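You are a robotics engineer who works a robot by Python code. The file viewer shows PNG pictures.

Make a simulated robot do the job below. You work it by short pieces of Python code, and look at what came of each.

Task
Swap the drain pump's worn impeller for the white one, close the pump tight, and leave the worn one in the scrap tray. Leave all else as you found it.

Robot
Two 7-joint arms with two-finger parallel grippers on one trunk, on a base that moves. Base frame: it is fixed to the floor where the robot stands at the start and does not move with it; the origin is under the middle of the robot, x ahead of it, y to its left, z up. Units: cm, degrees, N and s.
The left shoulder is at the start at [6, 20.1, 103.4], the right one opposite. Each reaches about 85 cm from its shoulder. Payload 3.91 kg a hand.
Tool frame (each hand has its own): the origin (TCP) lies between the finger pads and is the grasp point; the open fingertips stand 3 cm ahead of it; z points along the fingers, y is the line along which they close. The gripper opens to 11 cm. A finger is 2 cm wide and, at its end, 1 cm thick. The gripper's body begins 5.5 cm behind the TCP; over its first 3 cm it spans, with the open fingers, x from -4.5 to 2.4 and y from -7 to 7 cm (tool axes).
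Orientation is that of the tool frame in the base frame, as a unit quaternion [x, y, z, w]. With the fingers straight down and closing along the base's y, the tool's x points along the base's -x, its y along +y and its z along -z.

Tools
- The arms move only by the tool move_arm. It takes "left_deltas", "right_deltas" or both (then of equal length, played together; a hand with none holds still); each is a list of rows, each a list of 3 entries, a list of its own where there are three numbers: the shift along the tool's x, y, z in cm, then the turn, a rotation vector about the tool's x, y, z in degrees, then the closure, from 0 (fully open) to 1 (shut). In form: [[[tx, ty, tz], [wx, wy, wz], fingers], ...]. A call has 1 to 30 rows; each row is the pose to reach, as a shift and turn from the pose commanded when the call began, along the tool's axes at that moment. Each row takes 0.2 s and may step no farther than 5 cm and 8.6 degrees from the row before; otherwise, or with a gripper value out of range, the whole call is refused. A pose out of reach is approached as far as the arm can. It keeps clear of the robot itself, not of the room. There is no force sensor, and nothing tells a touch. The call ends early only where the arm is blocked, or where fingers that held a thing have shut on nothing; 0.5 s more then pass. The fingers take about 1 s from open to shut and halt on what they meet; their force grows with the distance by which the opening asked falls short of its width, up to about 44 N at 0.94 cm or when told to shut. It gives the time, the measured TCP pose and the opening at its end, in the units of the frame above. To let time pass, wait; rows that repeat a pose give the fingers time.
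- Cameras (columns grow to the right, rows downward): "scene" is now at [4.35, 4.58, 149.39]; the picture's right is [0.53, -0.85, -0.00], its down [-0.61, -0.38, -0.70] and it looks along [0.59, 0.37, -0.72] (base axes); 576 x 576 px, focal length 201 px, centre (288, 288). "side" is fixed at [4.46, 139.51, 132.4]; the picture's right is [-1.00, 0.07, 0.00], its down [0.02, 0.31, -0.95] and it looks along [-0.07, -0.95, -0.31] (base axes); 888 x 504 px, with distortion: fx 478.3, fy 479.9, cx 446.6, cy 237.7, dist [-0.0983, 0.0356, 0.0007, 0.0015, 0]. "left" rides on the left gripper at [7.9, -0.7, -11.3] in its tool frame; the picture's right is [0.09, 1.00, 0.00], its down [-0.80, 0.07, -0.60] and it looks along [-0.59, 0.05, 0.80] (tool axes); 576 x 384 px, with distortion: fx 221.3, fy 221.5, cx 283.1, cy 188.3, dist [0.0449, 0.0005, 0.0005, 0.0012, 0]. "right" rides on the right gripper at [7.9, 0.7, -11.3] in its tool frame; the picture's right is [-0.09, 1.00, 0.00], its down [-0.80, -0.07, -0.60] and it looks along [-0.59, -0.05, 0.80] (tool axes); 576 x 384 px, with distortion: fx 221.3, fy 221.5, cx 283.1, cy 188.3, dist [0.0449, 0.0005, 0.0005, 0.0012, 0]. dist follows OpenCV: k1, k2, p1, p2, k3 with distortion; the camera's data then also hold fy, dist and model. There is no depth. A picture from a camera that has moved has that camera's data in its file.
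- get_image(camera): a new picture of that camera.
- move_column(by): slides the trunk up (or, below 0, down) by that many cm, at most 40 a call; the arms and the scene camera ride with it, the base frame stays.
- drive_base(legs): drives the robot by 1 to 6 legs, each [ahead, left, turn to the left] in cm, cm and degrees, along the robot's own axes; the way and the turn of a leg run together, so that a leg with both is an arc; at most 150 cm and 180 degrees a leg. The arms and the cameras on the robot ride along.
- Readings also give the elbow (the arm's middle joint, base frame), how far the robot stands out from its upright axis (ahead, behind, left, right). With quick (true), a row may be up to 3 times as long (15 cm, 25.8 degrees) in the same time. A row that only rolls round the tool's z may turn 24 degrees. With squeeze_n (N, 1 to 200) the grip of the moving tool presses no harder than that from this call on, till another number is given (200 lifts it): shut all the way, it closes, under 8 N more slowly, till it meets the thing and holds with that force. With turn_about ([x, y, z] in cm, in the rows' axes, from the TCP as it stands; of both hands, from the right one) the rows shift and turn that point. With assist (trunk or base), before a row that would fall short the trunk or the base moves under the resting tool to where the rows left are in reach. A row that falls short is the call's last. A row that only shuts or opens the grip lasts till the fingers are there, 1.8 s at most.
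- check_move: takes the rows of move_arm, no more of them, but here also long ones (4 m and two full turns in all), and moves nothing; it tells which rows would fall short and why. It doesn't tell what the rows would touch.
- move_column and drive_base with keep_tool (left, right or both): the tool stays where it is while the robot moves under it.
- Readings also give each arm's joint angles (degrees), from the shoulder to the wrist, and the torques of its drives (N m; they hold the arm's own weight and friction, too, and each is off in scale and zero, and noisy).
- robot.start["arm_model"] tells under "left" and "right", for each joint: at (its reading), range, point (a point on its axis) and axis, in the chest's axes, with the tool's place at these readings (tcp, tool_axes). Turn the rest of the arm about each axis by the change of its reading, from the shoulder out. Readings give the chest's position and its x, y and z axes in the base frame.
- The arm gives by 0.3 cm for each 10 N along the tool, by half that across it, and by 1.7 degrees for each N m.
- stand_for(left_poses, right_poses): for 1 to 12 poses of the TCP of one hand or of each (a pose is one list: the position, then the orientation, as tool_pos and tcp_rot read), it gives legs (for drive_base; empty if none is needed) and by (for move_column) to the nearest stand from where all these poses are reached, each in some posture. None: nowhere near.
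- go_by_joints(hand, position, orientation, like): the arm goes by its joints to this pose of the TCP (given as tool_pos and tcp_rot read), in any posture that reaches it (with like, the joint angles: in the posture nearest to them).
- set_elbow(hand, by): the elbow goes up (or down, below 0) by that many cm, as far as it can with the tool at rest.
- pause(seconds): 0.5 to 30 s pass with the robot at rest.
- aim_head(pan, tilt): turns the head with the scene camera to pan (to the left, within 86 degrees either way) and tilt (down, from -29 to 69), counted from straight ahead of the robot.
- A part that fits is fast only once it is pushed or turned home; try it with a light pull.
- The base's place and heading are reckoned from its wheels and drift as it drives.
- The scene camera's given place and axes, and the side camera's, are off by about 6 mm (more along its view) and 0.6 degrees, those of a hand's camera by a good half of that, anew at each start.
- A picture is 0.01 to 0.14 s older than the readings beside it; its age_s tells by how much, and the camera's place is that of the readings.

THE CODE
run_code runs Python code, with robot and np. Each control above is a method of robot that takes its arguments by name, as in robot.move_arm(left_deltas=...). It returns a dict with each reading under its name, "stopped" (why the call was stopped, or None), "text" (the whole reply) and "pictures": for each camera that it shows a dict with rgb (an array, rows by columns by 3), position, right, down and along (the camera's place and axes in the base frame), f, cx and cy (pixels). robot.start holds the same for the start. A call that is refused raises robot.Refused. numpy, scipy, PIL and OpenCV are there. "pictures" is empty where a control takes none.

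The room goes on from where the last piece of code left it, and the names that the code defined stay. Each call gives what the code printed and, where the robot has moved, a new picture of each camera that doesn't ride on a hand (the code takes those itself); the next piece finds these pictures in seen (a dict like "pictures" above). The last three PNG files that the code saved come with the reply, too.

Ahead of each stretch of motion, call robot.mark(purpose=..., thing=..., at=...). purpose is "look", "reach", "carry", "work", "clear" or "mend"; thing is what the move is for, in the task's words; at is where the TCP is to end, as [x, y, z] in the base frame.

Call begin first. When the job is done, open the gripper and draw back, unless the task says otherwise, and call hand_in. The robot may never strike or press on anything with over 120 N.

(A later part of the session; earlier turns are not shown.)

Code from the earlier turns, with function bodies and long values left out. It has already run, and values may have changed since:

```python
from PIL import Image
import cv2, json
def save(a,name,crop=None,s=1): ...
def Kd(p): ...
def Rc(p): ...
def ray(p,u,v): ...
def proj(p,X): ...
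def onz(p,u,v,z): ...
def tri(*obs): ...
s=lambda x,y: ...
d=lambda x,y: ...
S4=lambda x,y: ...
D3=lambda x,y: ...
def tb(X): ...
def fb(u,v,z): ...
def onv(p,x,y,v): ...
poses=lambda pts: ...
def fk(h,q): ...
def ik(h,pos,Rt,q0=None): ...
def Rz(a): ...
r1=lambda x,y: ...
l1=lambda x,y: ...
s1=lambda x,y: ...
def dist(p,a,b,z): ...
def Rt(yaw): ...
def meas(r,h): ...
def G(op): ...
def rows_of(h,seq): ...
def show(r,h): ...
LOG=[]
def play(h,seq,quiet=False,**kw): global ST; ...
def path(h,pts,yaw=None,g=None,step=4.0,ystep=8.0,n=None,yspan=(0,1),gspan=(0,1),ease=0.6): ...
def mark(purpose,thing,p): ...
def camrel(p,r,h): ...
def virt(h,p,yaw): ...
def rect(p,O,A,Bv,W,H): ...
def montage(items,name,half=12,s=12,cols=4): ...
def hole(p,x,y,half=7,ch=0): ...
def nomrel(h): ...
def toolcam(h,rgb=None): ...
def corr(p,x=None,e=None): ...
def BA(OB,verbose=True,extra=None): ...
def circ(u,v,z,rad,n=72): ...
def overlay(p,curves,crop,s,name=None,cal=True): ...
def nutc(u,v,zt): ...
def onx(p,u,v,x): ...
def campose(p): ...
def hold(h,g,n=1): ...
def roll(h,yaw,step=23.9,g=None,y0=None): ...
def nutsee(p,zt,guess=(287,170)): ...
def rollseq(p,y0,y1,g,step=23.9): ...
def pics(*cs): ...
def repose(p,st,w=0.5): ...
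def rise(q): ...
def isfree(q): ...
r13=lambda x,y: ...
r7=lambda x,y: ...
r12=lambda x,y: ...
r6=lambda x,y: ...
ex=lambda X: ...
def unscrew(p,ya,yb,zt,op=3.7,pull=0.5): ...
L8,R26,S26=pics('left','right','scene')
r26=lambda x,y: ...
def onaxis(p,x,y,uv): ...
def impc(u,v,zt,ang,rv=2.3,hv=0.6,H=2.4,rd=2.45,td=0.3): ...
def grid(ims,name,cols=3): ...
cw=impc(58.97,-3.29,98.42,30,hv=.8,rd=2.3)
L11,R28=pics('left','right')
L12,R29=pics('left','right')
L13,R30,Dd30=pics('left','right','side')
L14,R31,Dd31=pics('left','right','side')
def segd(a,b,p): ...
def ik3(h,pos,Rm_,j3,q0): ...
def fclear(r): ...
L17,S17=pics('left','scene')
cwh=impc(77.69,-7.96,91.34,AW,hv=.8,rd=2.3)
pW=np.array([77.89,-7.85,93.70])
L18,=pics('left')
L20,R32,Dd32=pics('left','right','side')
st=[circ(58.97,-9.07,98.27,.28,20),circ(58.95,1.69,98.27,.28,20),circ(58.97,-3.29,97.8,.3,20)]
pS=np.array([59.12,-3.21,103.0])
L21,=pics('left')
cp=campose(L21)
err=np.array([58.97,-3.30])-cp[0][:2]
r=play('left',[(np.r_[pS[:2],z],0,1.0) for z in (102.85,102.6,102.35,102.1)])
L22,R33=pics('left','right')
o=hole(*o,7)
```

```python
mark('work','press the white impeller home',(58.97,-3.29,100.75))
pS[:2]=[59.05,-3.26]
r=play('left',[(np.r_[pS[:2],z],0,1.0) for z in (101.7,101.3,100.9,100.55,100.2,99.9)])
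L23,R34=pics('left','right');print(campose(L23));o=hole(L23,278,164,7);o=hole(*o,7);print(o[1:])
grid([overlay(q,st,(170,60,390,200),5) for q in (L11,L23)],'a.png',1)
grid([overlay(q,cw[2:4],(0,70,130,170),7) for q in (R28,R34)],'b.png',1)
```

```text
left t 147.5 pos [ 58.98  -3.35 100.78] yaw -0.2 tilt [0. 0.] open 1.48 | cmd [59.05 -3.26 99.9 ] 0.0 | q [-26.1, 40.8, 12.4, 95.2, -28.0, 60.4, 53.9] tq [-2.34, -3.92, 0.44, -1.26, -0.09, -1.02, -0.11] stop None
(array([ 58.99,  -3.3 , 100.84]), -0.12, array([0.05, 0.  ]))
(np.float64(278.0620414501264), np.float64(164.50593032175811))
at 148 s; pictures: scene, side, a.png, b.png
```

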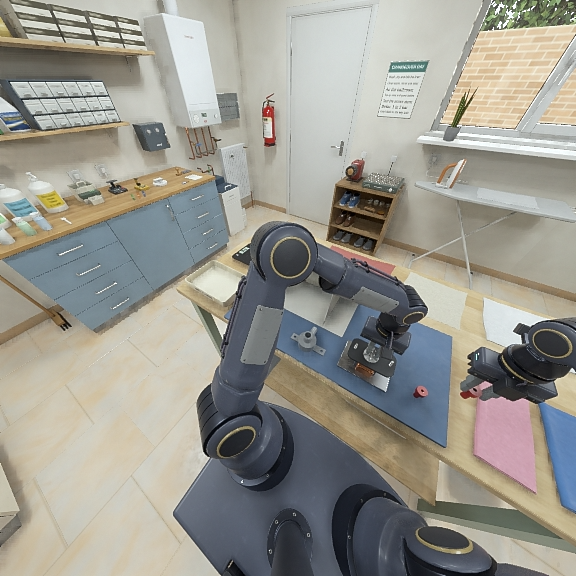

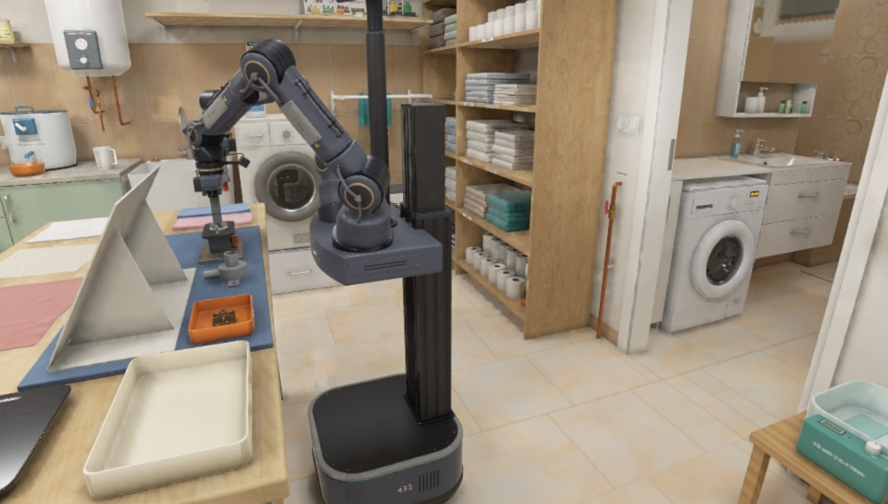

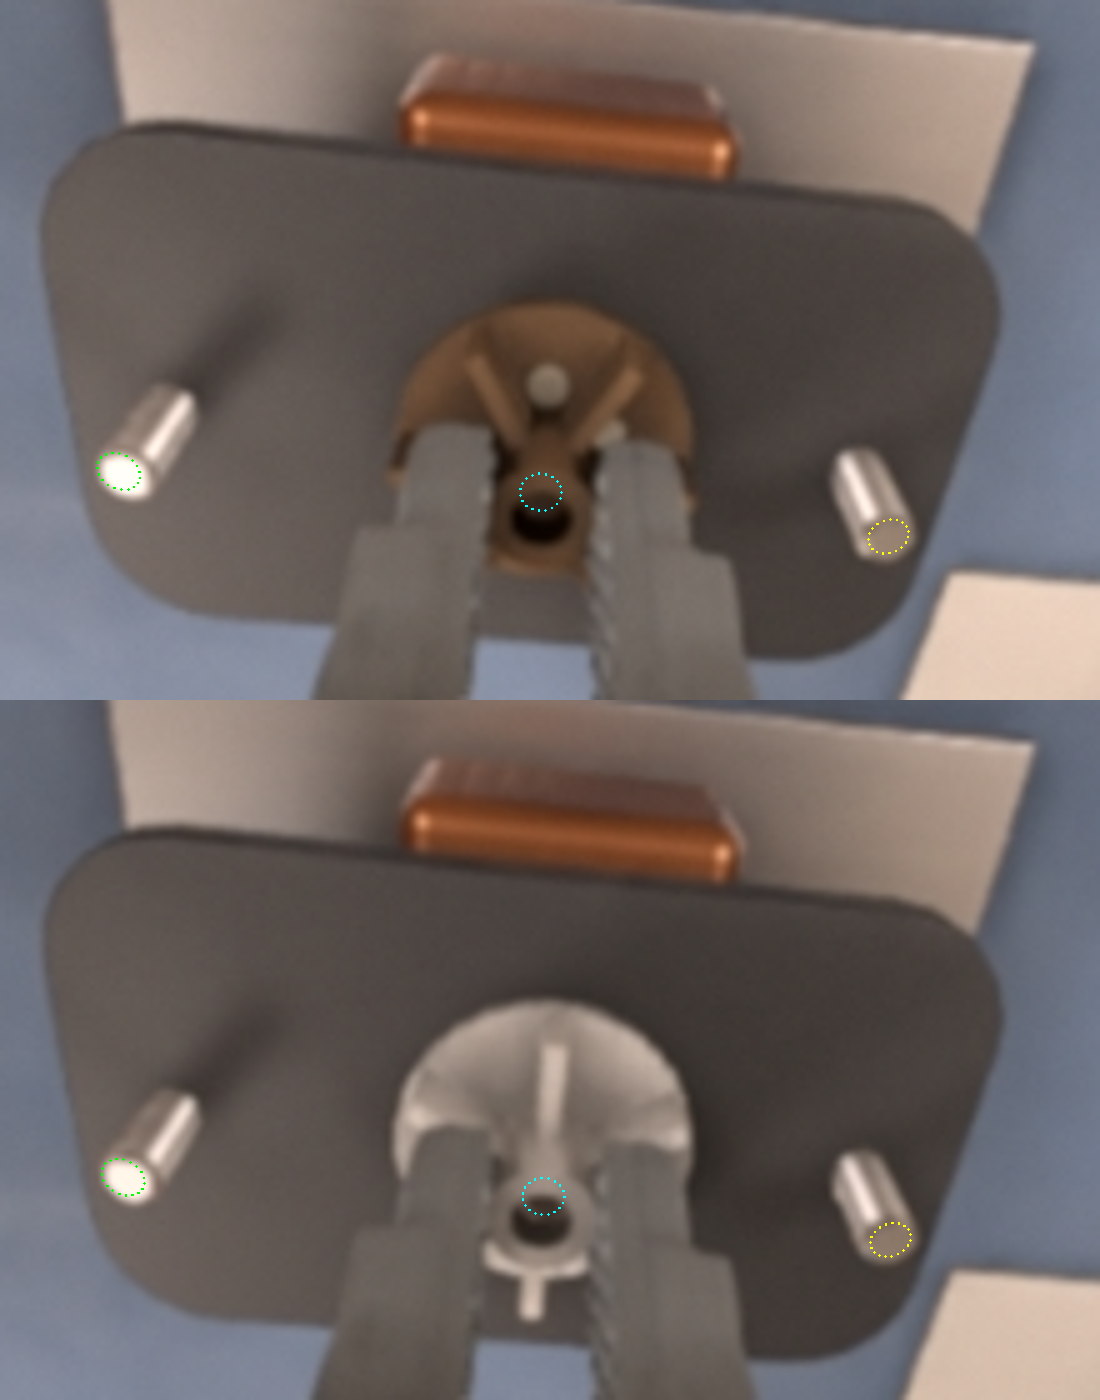

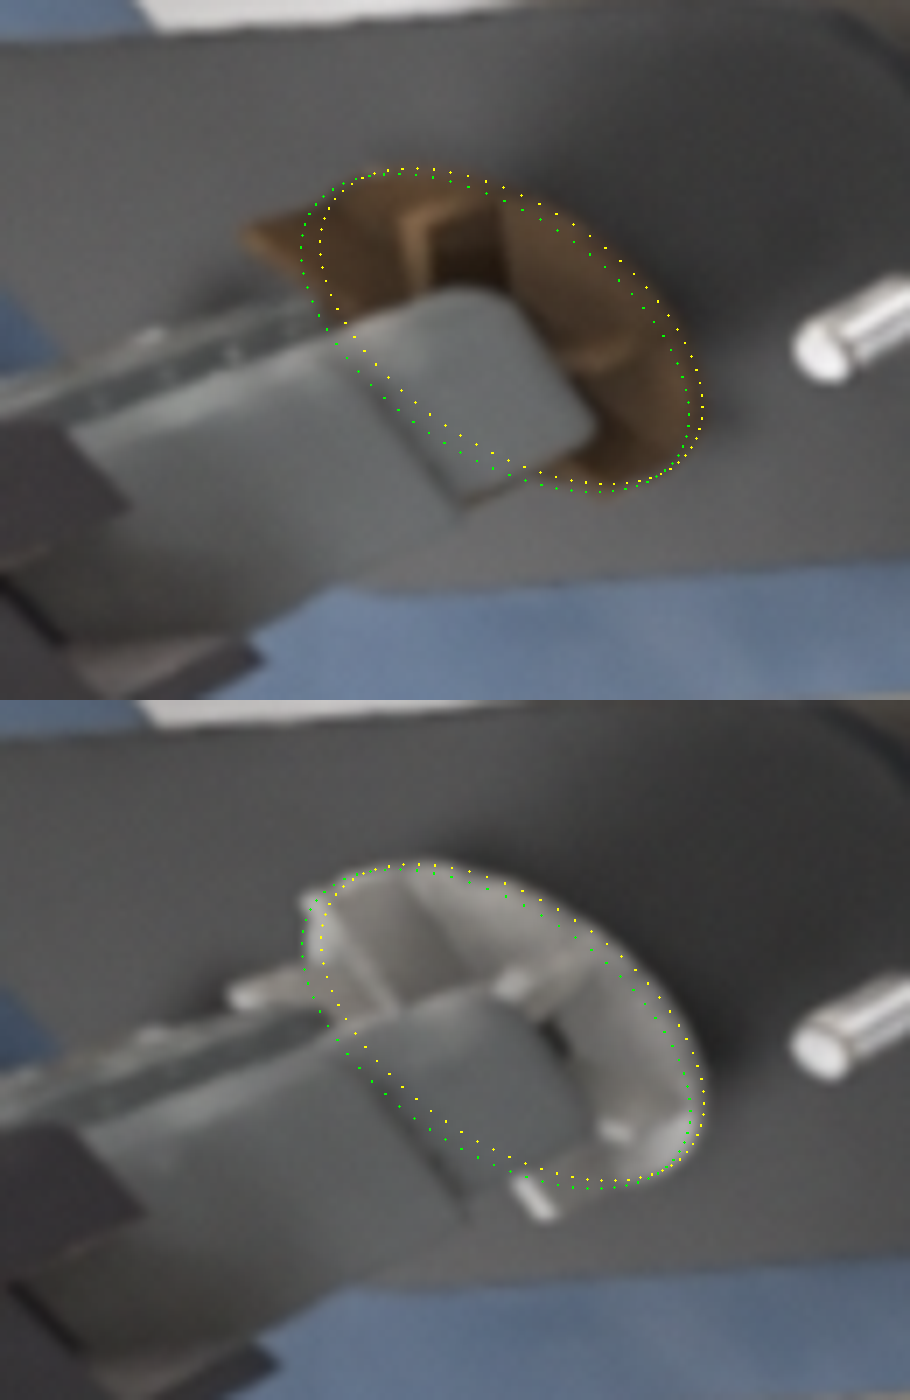

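```python
mark('work','light pull on the white impeller',(58.97,-3.29,100.85))
r=play('left',[(np.r_[pS[:2],z],0,1.0) for z in (100.4,100.7,100.87)])
L24,R35=pics('left','right');print(campose(L24));o=hole(L24,278,164,7);o=hole(*o,7);print(o[1:])
def shift(a,b,box):
    x0,y0,x1,y1=box;A=cv2.cvtColor(a['rgb'],cv2.COLOR_RGB2GRAY).astype('f');Bq=cv2.cvtColor(b['rgb'],cv2.COLOR_RGB2GRAY).astype('f')
    W=np.array([[1,0,x0],[0,1,y0]],'f');cc,W=cv2.findTransformECC(A[y0:y1,x0:x1],Bq,W,cv2.MOTION_TRANSLATION,(3,200,1e-6),None,1);return W[:,2]-[x0,y0],round(cc,3)
print('impeller',shift(R34,R35,(60,88,105,145)),'stud',shift(R34,R35,(108,104,140,130)))
print('left cam studs',shift(L23,L24,(185,130,215,168)),shift(L23,L24,(330,145,360,178)))
grid([overlay(q,cw[2:4],(0,70,130,170),5) for q in (R34,R35)],'b.png',2)
```

```text
left t 148.4 pos [ 59.02  -3.35 100.98] yaw -0.2 tilt [-0.11  0.02] open 1.48 | cmd [ 59.05  -3.26 100.87] 0.0 | q [-26.1, 40.3, 12.4, 95.4, -27.8, 60.6, 53.6] tq [-4.4, -13.78, 2.7, -4.73, 0.04, 0.1, 0.01] stop None
(array([ 59.04,  -3.32, 100.95]), -0.19, array([-0.08,  0.04]))
(np.float64(278.0445997608031), np.float64(164.5423490949923))
impeller (array([-1.44,  0.96]), 0.984) stud (array([0.22, 0.82]), 0.994)
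left cam studs (array([-0.67, -1.17]), 0.996) (array([-1.2 , -1.32]), 0.993)
at 148 s; pictures: scene, side, b.png
```

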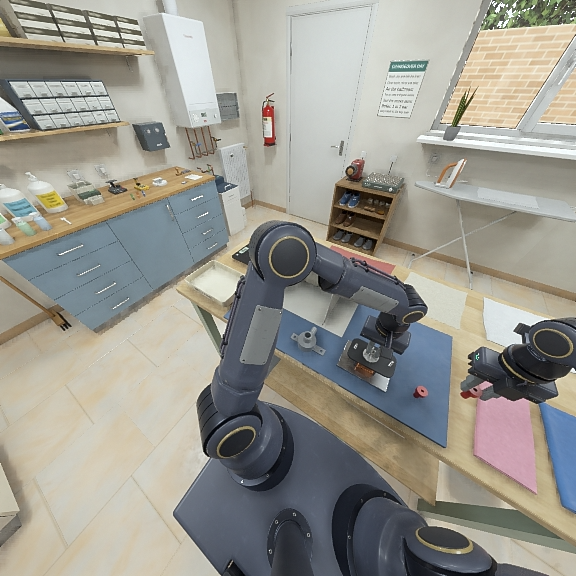

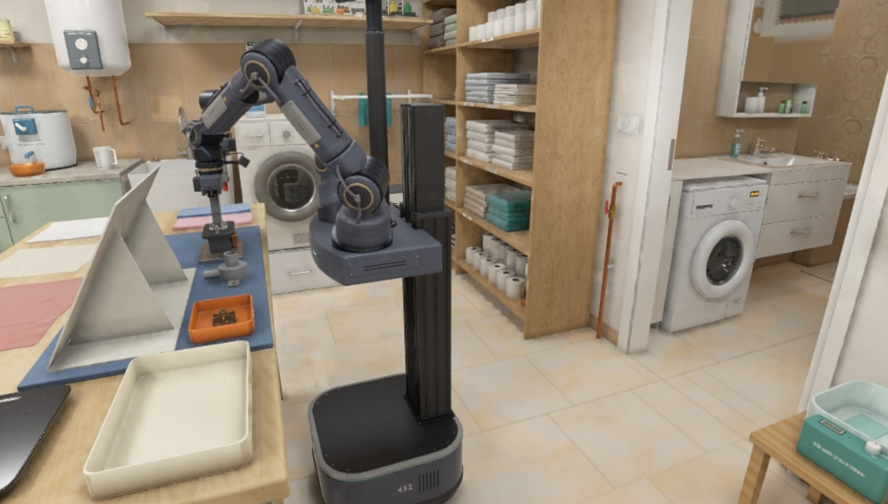

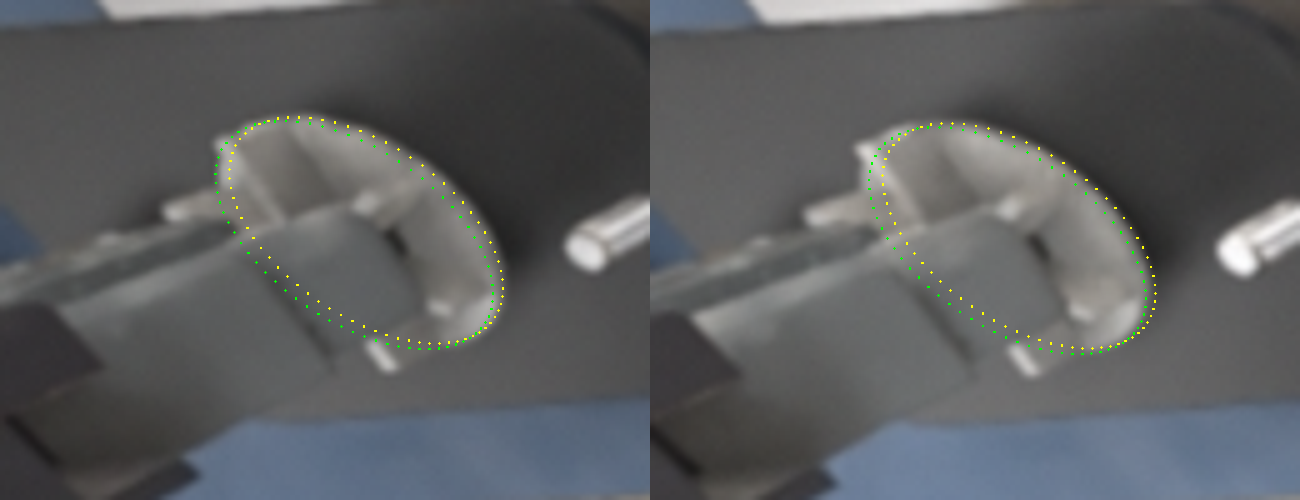

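```python
r=play('left',[(np.r_[pS[:2],101.07],0,1.0)])
L25,R36=pics('left','right');print(campose(L25));o=hole(L25,278,164,7);o=hole(*o,7);print(o[1:])
print('impeller',shift(R34,R36,(60,88,105,145)),'stud',shift(R34,R36,(108,104,140,130)))
print('left cam studs',shift(L23,L25,(185,130,215,168)),shift(L23,L25,(330,145,360,178)))
print('ref worn: left cam studs',shift(L23,L11,(185,130,215,168)),shift(L23,L11,(330,145,360,178)))
print('worn slip',shift(L11,L12,(262,124,298,144)),shift(L11,L13,(262,124,298,144)),'white slip',shift(L22,L23,(262,116,298,144)),shift(L22,L24,(262,116,298,144)),shift(L22,L25,(262,116,298,144)))
```

```text
left t 149.1 pos [ 58.92  -3.3  101.12] yaw -0.2 tilt [-0.1   0.13] open 1.48 | cmd [ 59.05  -3.26 101.07] 0.0 | q [-26.3, 40.3, 12.5, 95.1, -27.8, 61.1, 53.7] tq [-4.2, -13.93, 2.82, -5.1, 0.19, -0.31, -0.03] stop None
(array([ 58.89,  -3.33, 101.2 ]), -0.16, array([-0.06,  0.17]))
(np.float64(278.08766446730516), np.float64(164.42762049584172))
impeller (array([-1.96,  1.69]), 0.981) stud (array([0.32, 0.59]), 0.994)
left cam studs (array([ 1.48, -2.2 ]), 0.992) (array([-0.73, -2.45]), 0.993)
ref worn: left cam studs (array([-0.72, -0.84]), 0.995) (array([-0.33, -0.33]), 0.994)
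worn slip (array([ 0.02, -0.06]), 0.989) (array([ 0.09, -0.21]), 0.952) white slip (array([-0.03,  0.36]), 0.99) (array([0.03, 0.33]), 0.992) (array([0.05, 0.22]), 0.995)
at 149 s; pictures: scene, side
```

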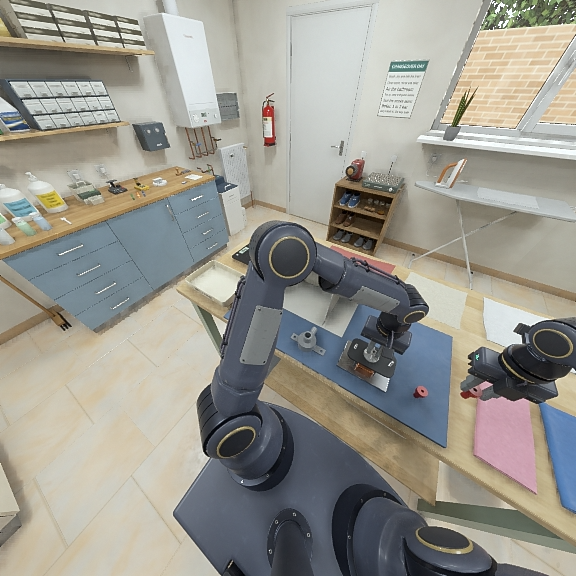

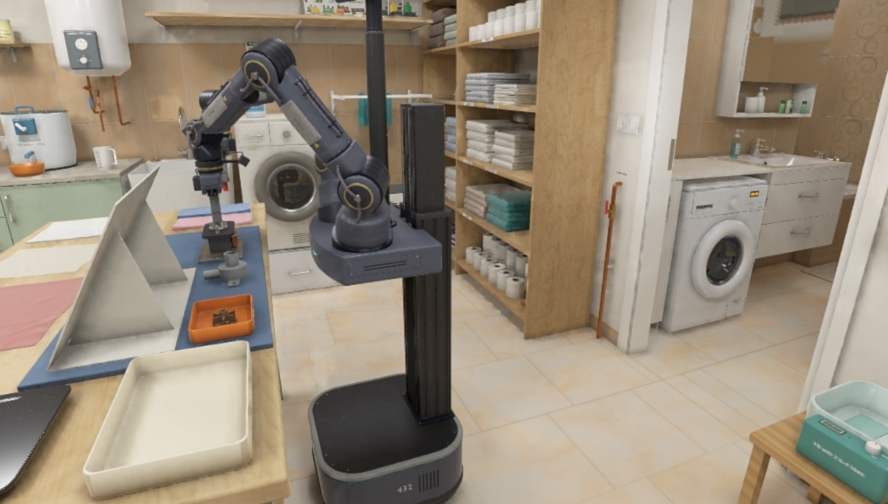

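```python
def enh(p,box,s,lo=1,hi=99):
    a=cv2.cvtColor(p['rgb'],cv2.COLOR_RGB2GRAY)[box[1]:box[3],box[0]:box[2]].astype('f');a=cv2.resize(a,None,fx=s,fy=s,interpolation=cv2.INTER_CUBIC)
    l,h_=np.percentile(a,[lo,hi]);return Image.fromarray((np.clip((a-l)/(h_-l),0,1)*255).astype('uint8')).convert('RGB')
grid([enh(q,(268,154,289,175),15,0,75) for q in (L11,L23,L24,L25,L12,L22)],'a.png',3)
for n,q in [('worn seated',L11),('white pressed',L23),('pull1',L24),('pull2',L25),('worn up',L12),('white entering',L22)]:
    print(n,cv2.cvtColor(q['rgb'],cv2.COLOR_RGB2GRAY)[156:173,277:280].mean(1).round())
for h,c,l in LOG:
    if h=='left' and abs(c['p'][0]-59)<.3 and abs(c['p'][1]+3.3)<.3: print(c['p'][2],tb(l['left_tool_pos'])-c['p'],l['left_opening'],l['left_joint torques'],l['chest position'][2])
grid([enh(q,(48,105,90,137),14) for q in (R31,)]+[enh(S17,(362,345,382,362),26)],'b.png',2)
```

```text
worn seated [77. 73. 56. 42. 39. 39. 38. 26. 11.  6.  6.  7. 26. 52. 66. 69. 70.]
white pressed [146. 144. 126.  81.  52.  52.  57.  58.  46.  35.  36.  38.  52.  93. 130. 140. 142.]
pull1 [155. 152. 134.  86.  55.  58.  58.  41.  31.  34.  36.  39.  55. 100. 141. 150. 151.]
pull2 [143. 140. 123.  83.  57.  45.  32.  28.  30.  35.  38.  40.  54.  94. 132. 141. 143.]
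worn up [68. 64. 46. 20.  2.  1.  2.  3.  4.  5.  6.  7. 24. 47. 61. 64. 66.]
white entering [139. 139. 121.  70.  26.  22.  24.  27.  32.  36.  41.  44.  57.  99. 138. 148. 149.]
107.0 [-0.08 -0.11  0.04] 4.6 [-4.18, -12.73, 2.33, -5.47, 0.07, 0.02, 0.01] 109.2
102.72 [-0.16 -0.23 -0.1 ] 2.95 [-4.75, -12.45, 2.51, -4.54, 0.21, -0.13, 0.03] 109.2
103.42 [-0.1  -0.09 -0.03] 2.95 [-4.43, -12.79, 2.73, -5.25, 0.11, 0.04, -0.04] 109.2
107.72 [-0.15 -0.16  0.02] 2.95 [-4.35, -12.13, 2.56, -5.54, 0.1, 0.08, 0.0] 109.2
103.6 [-0.07 -0.18  0.03] 2.95 [-4.02, -13.36, 2.59, -5.01, 0.04, 0.03, -0.04] 109.17
100.64 [-0.04 -0.04  0.16] 1.45 [-3.57, -11.45, 1.85, -3.73, -0.16, -0.33, 0.01] 109.18
101.54 [-0.12 -0.21 -0.04] 1.45 [-5.36, -13.25, 3.01, -4.78, 0.33, 0.01, -0.04] 109.17
104.24 [-0.16 -0.12  0.03] 1.45 [-4.83, -13.06, 2.31, -5.16, 0.05, 0.1, 0.01] 109.17
104.24 [-0.24 -0.07  0.17] 1.48 [-4.47, -12.53, 2.47, -5.24, 0.09, 0.07, -0.03] 109.37
103.0 [-0.1  -0.03  0.12] 1.48 [-5.14, -12.57, 2.45, -5.09, -0.02, -0.08, 0.06] 109.37
102.1 [-0.01 -0.01  0.14] 1.48 [-4.05, -13.1, 2.34, -5.23, -0.08, -0.3, -0.03] 109.37
99.9 [-0.07 -0.09  0.88] 1.48 [-2.34, -3.92, 0.44, -1.26, -0.09, -1.02, -0.11] 109.27
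100.87 [-0.03 -0.09  0.11] 1.48 [-4.4, -13.78, 2.7, -4.73, 0.04, 0.1, 0.01] 109.33
101.07 [-0.13 -0.04  0.05] 1.48 [-4.2, -13.93, 2.82, -5.1, 0.19, -0.31, -0.03] 109.35
at 149 s; pictures: a.png, b.png
```

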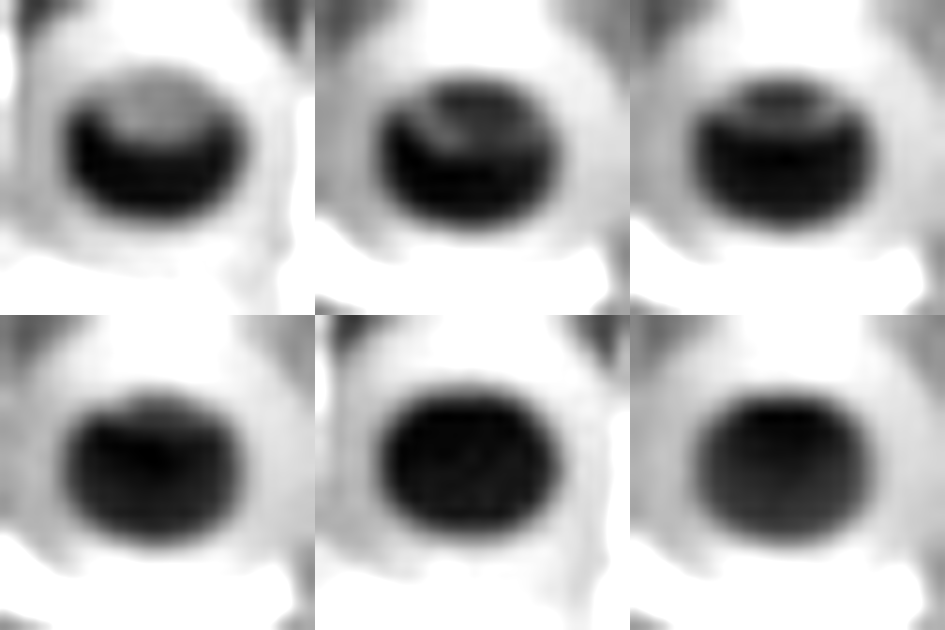

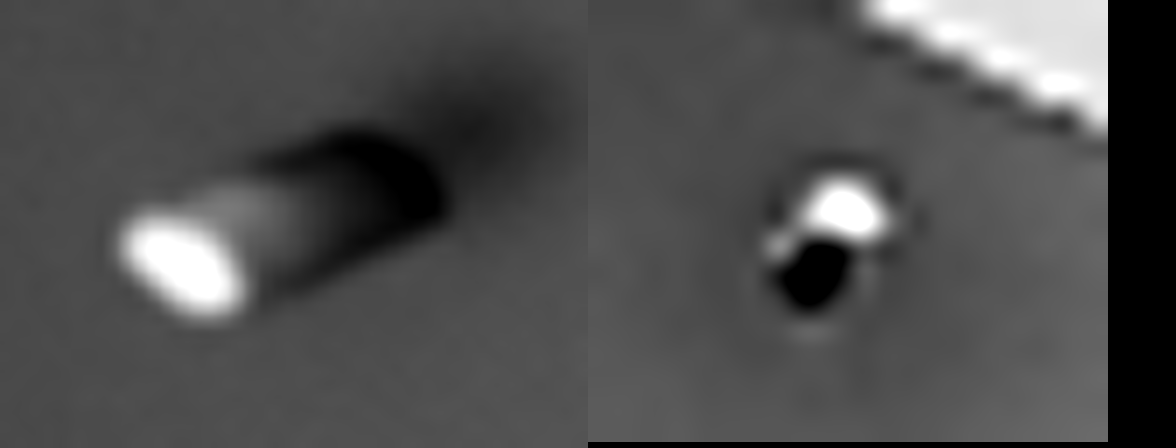

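```python
mark('mend','seat the white impeller again',(58.97,-3.29,100.75))
def depth(q):
    a=cv2.cvtColor(q['rgb'],cv2.COLOR_RGB2GRAY)[156:173,277:280].mean(1);return a.round()
def step(z,yaw=30):
    r=play('left',[(np.r_[pS[:2],z],yaw,1.0)],quiet=True);q,q2=pics('left','right')
    print('cmd %.2f'%z,campose(q)[0],r['left_joint torques'],depth(q)[3:14],r['stopped']);return q,q2
seq=[(np.r_[pS[:2],z],y,1.0) for z,y in ((101.7,7.5),(102.5,15),(103.1,22.5),(103.3,30))]
r=play('left',seq)
L26,=pics('left');cp=campose(L26);print(cp)
err=np.array([58.99,-3.32])-cp[0][:2];print('err',err);pS[:2]+=0.5*err
r=play('left',[(np.r_[pS[:2],z],30,1.0) for z in (102.9,102.6,102.3,102.0)])
L27,=pics('left');cp=campose(L27);print(cp)
PR=[]
if cp[0][2]<102.3:
    for z in (101.2,100.9,100.7,100.5): PR.append(step(z))
overlay(PR[-1][0] if PR else L27,st,(160,40,400,210),4.5,'a.png')
```

```text
left t 150.4 pos [ 59.01  -3.36 103.34] yaw 29.7 tilt [-0.22 -0.14] open 1.48 | cmd [ 59.05  -3.26 103.3 ] 30.0 | q [-30.3, 38.0, 7.6, 93.5, -23.1, 63.1, 80.0] tq [-4.38, -13.41, 2.29, -4.62, 0.01, -0.01, -0.05] stop None
(array([ 59.05,  -3.29, 103.38]), 29.74, array([-0.12, -0.07]))
err [-0.06 -0.03]
left t 151.5 pos [ 58.8   -3.4  102.05] yaw 29.9 tilt [0. 0.] open 1.48 | cmd [ 59.02  -3.27 102.  ] 30.0 | q [-30.4, 39.0, 7.1, 94.7, -23.7, 61.0, 80.7] tq [-5.68, -12.34, 2.71, -4.33, 0.39, -0.12, 0.02] stop None
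(array([ 58.85,  -3.35, 102.09]), 29.88, array([0.02, 0.04]))
cmd 101.20 [ 58.91  -3.31 101.28] [-5.74, -13.32, 2.78, -4.31, 0.4, -0.04, 0.05] [ 83.  62.  64.  62.  63.  66.  70.  72.  74.  80. 102.] None
cmd 100.90 [ 58.94  -3.39 101.  ] [-5.06, -12.61, 3.11, -4.21, 0.47, -0.4, -0.03] [78. 56. 59. 64. 63. 65. 68. 70. 71. 76. 96.] None
cmd 100.70 [ 58.95  -3.37 100.81] [-5.19, -12.11, 2.9, -4.15, 0.43, -0.28, 0.03] [79. 56. 55. 57. 65. 73. 73. 72. 73. 77. 98.] None
cmd 100.50 [ 58.96  -3.36 100.8 ] [-4.54, -9.4, 2.66, -3.51, 0.52, -0.3, -0.06] [78. 54. 53. 56. 62. 71. 71. 71. 71. 76. 96.] None
at 154 s; pictures: scene, side, a.png
```

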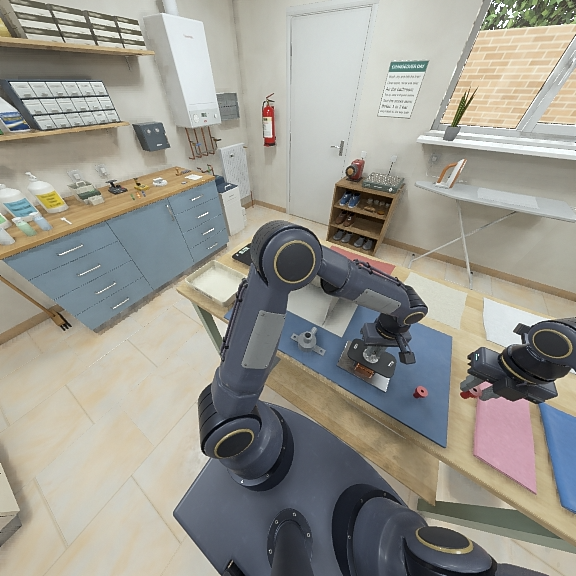

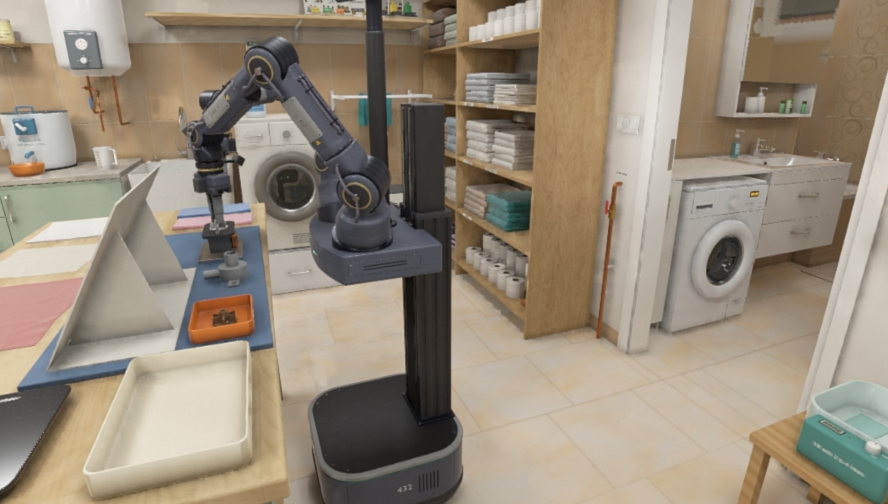

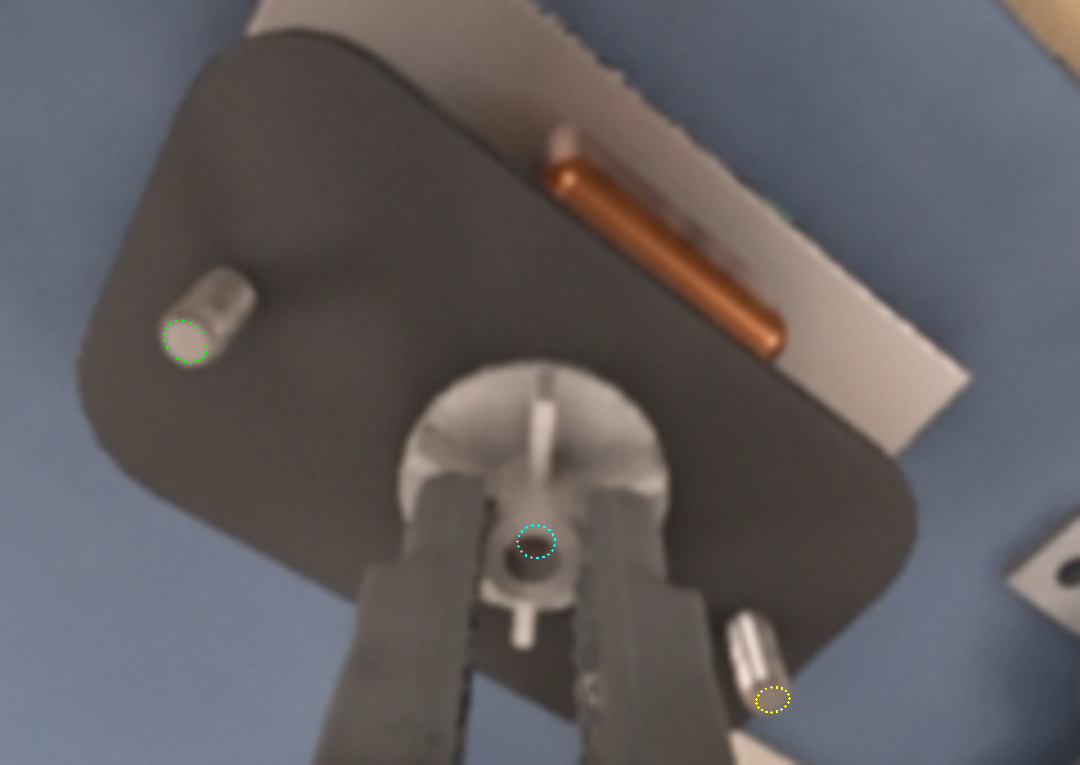

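```python
mark('work','press the white impeller home',(58.97,-3.29,100.75))
La,Ra=PR[-1]
def rel(q,q2):
    a=shift(La,q,(190,95,222,126))[0];b=shift(La,q,(315,172,340,202))[0];c=shift(Ra,q2,(62,88,104,145))[0]-shift(Ra,q2,(108,104,140,130))[0]
    print('     studs',a,b,'grip',shift(La,q,(262,116,298,144))[0],'imp in right cam',c)
rel(*PR[-2]);rel(*PR[-3])
r=play('left',[(np.r_[pS[:2],z],30,1.0) for z in (100.1,99.7)],quiet=True)
a=step(99.3);rel(*a);PR.append(a)
r=play('left',[(np.r_[pS[:2],z],30,1.0) for z in (100.0,)]+[(np.r_[pS[:2],100.65],30,1.0)]);a=pics('left','right');rel(*a);PR.append(a)
```

```text
studs [0.03 0.02] [ 0.   -0.05] grip [ 0.01 -0.  ] imp in right cam [-0.08 -0.09]
     studs [ 0.92 -0.91] [-0.28 -1.47] grip [ 0.01 -0.06] imp in right cam [-1.52  0.55]
cmd 99.30 [ 58.96  -3.39 100.78] [-1.97, 2.53, -0.01, 1.6, 0.38, -1.45, 0.04] [84. 56. 54. 56. 61. 68. 72. 73. 74. 77. 98.] None
     studs [-0.01  0.01] [0.13 0.02] grip [0.03 0.03] imp in right cam [-0.2  -0.22]
left t 155.8 pos [ 58.95  -3.4  100.78] yaw 29.9 tilt [ 0.01 -0.11] open 1.48 | cmd [ 59.02  -3.27 100.65] 30.0 | q [-30.3, 40.2, 6.5, 95.4, -24.0, 59.1, 80.8] tq [-4.89, -12.81, 2.53, -4.3, 0.42, -0.26, -0.01] stop None
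     studs [ 0.07 -0.02] [ 0.13 -0.  ] grip [0.02 0.04] imp in right cam [-0.31 -0.11]
at 156 s; pictures: scene, side
```

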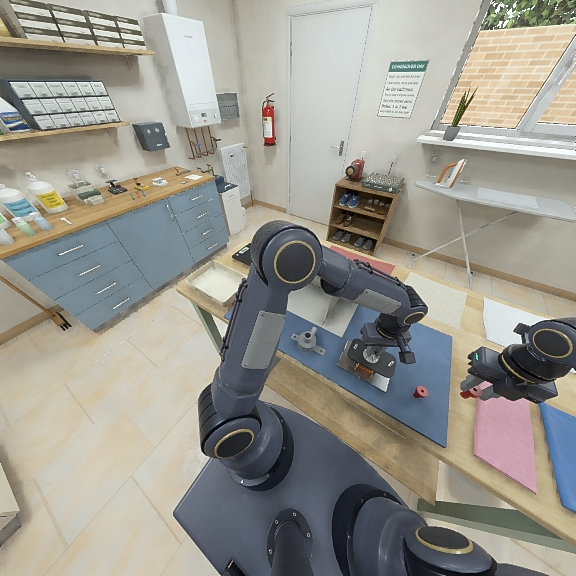

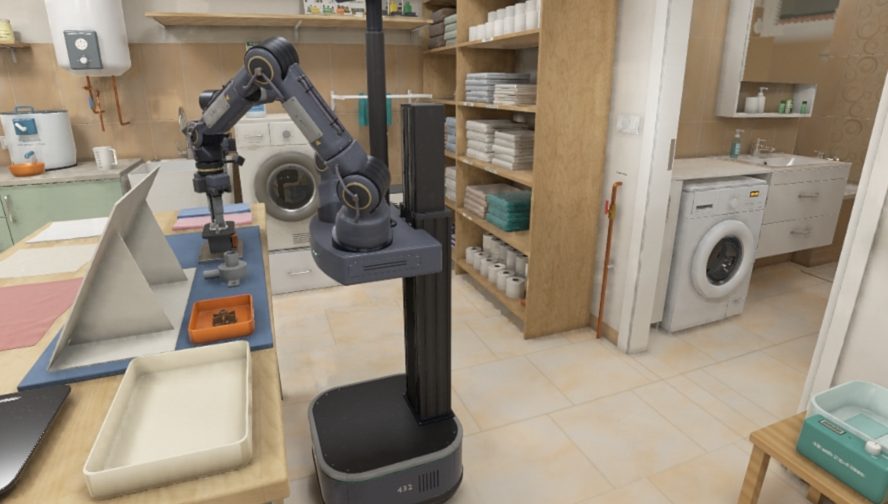

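```python
mark('work','light pull on the white impeller',(58.97,-3.29,100.8))
a=step(100.79);rel(*a);PR.append(a)
```

```text
cmd 100.79 [ 58.93  -3.35 100.81] [-5.35, -13.94, 3.05, -4.96, 0.5, 0.11, -0.04] [81. 53. 52. 55. 62. 69. 70. 69. 70. 74. 96.] None
     studs [0.07 0.  ] [ 0.07 -0.06] grip [0.02 0.05] imp in right cam [-0.09 -0.23]
at 156 s; pictures: scene, side
```

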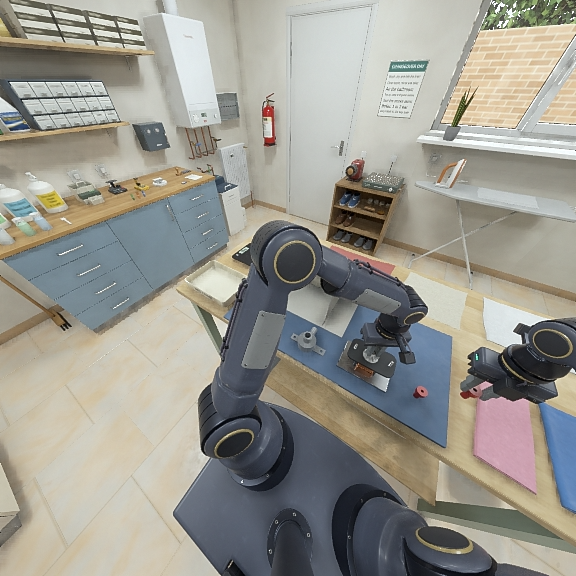

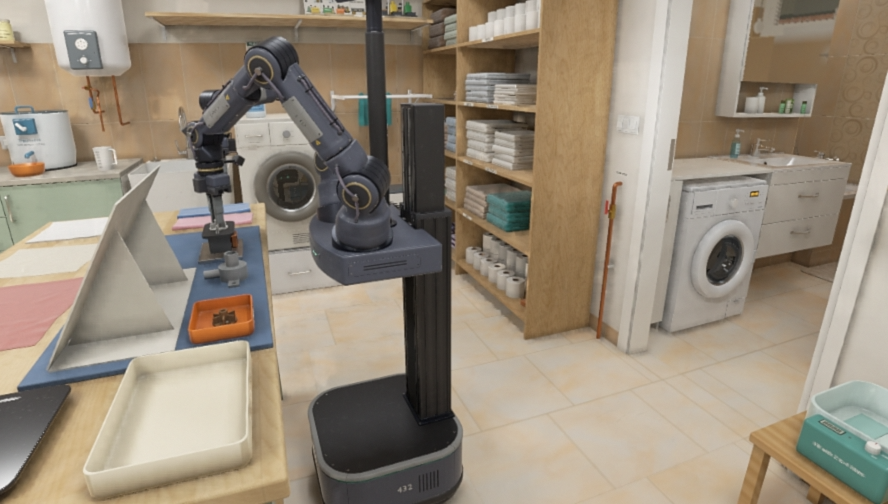

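```python
mark('clear','white impeller',(58.97,-3.29,103.5))
p=np.r_[pS[:2],100.5]
r=play('left',[(p,30,1.0),(p+[0,0,.12],30,G(2.0)),(p+[0,0,.12],30,G(3.2)),(p+[0,0,1.2],30,G(3.6)),(p+[0,0,3.1],24,G(4.4))])
L28,R37=pics('left','right')
mark('reach','pump cover',(55.4,16.95,95.75))
r=play('left',path('left',[(57,8,104.5),(55.5,17,100.3)],yaw=0,step=4))
L29,R38=pics('left','right');print(campose(L29))
grid([overlay(q,cw,(10,75,140,160),5) for q in (R26,R38)],'a.png',2)
def covc(u,v,zt,ang=0):
    a=np.radians(ang);e=np.array([-np.sin(a),np.cos(a)]);c0=np.array([u,v])
    return [circ(u,v,zt,1.5),circ(u,v,zt,1.05),circ(u,v,zt-2.87,3.2),circ(*(c0-5.78*e),zt-5.7,.45,24),circ(*(c0+4.98*e),zt-5.7,.45,24)]
overlay(L29,covc(55.43,16.97,95.22),(160,40,410,210),4.5,'b.png')
```

```text
left t 157.9 pos [ 58.86  -3.34 103.59] yaw 23.9 tilt [-0.01  0.23] open 4.37 | cmd [ 59.02  -3.27 103.6 ] 24.0 | q [-30.2, 37.9, 8.4, 93.4, -23.6, 63.9, 74.8] tq [-4.23, -12.46, 1.95, -5.3, 0.04, 0.08, 0.02] stop None
left t 159.9 pos [ 55.38  16.84 100.37] yaw 0.3 tilt [-0.04 -0.23] open 4.37 | cmd [ 55.5  17.  100.3] 0.0 | q [-5.3, 18.2, 5.8, 116.6, -27.2, 52.4, 29.4] tq [-3.92, -8.6, 1.7, -4.47, -0.06, 0.1, 0.05] stop None
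(array([ 55.35,  16.9 , 100.37]), 0.28, array([-0.07, -0.22]))
at 160 s; pictures: scene, side, a.png, b.png
```

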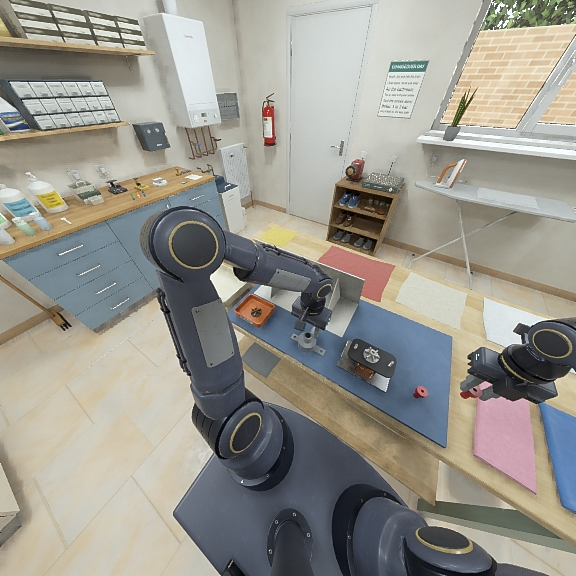

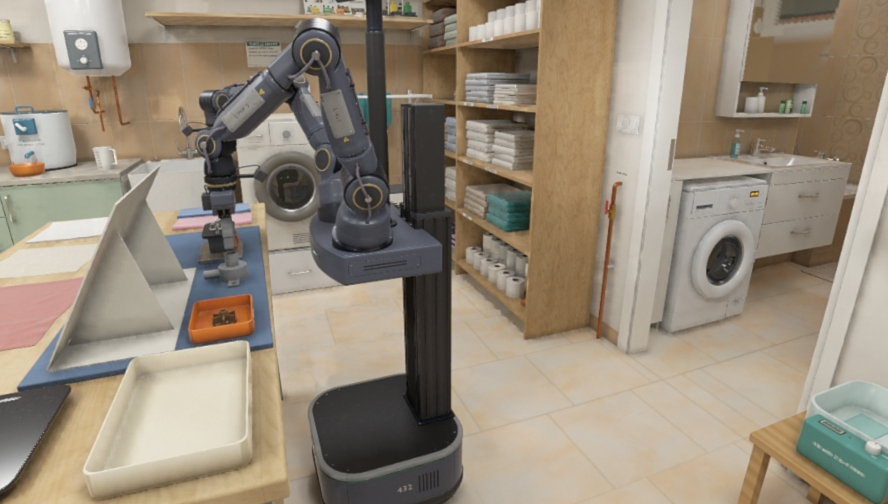

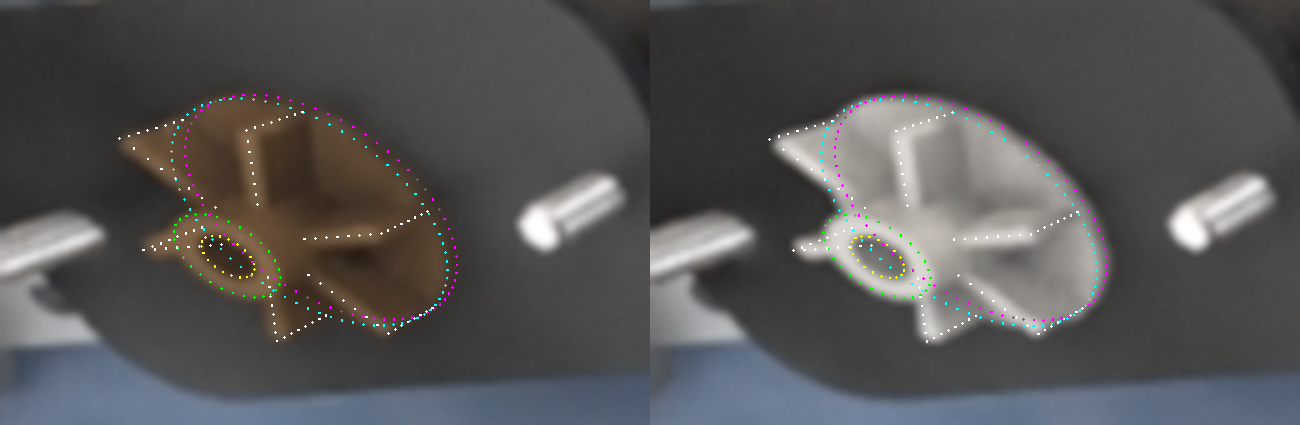

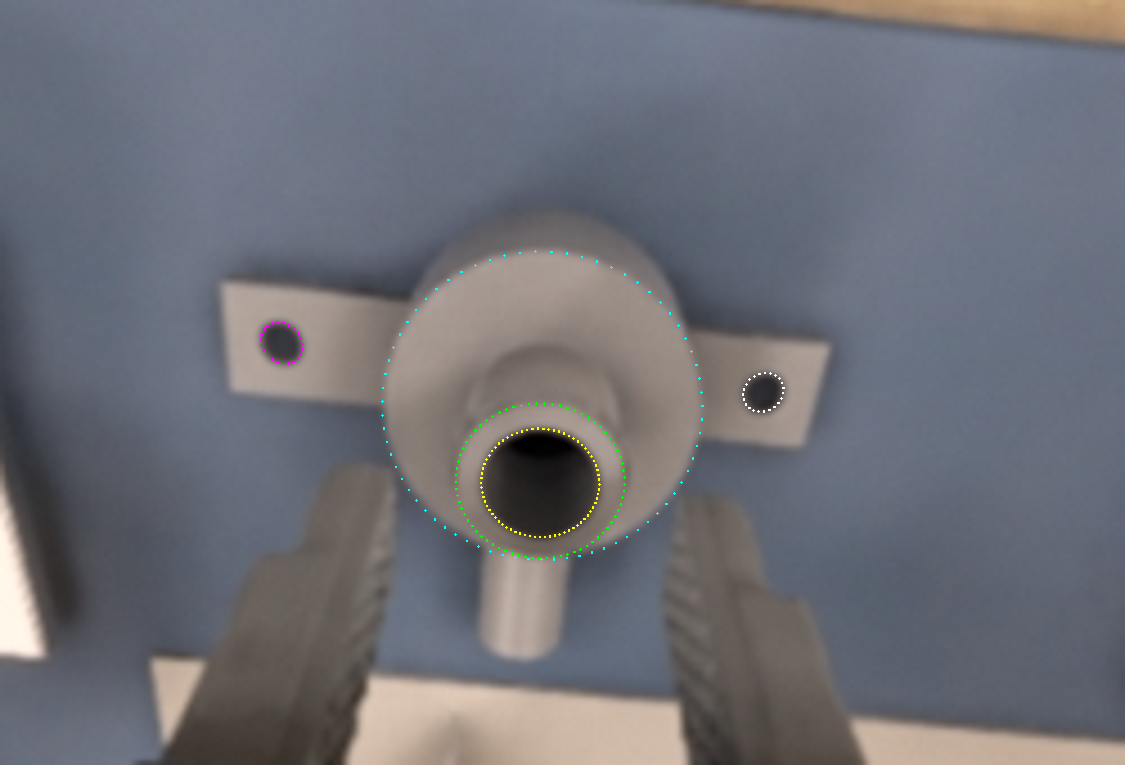

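```python
pM=np.array([55.53,17.03,95.66])
r=play('left',path('left',[pM],g=G(3.8),step=2.2)+[(pM,0,1.0)],squeeze_n=30)
L30,=pics('left');print(campose(L30))
assert 2.6<r['left_opening']<3.1
def ears(q):
    return np.array([hole(*hole(q,x,y,9),9)[1:] for x,y in ((208,137),(337,148.5))])
print(ears(L8),ears(L30))
mark('carry','pump cover onto the studs',(58.96,-3.29,102.7))
r=play('left',path('left',[(55.6,16.8,102),(57,9,107.3),(58.9,-2,107.5),(59.08,-3.22,106.0)],step=4))
L31,R39=pics('left','right');print(campose(L31),ears(L31))
overlay(L31,st,(160,50,410,210),4.5,'a.png');overlay(R39,st,(0,50,200,200),5,'b.png')
```

```text
left t 162.5 pos [55.51 16.86 95.81] yaw -0.1 tilt [0. 0.] open 2.93 | cmd [55.53 17.03 95.66] 0.0 | q [-3.3, 24.2, 5.1, 119.1, -32.3, 44.3, 32.9] tq [-3.98, -9.7, 1.91, -3.04, 0.07, 0.13, -0.02] stop None
(array([55.5 , 16.88, 95.77]), -0.1, array([ 0.11, -0.01]))
[[208.24 137.37]
 [337.11 148.71]] [[208.97 135.85]
 [337.64 146.89]]
left t 165.1 pos [ 59.08  -3.51 106.05] yaw -0.1 tilt [0.04 0.23] open 2.93 | cmd [ 59.08  -3.22 106.  ] 0.0 | q [-27.4, 36.8, 13.7, 90.7, -25.5, 68.8, 51.9] tq [-4.25, -13.72, 2.64, -5.05, 0.05, -0.07, -0.01] stop None
(array([ 59.19,  -3.48, 106.04]), -0.18, array([0.08, 0.21])) [[208.96 136.07]
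 [337.52 146.93]]
at 165 s; pictures: scene, side, a.png, b.png
```

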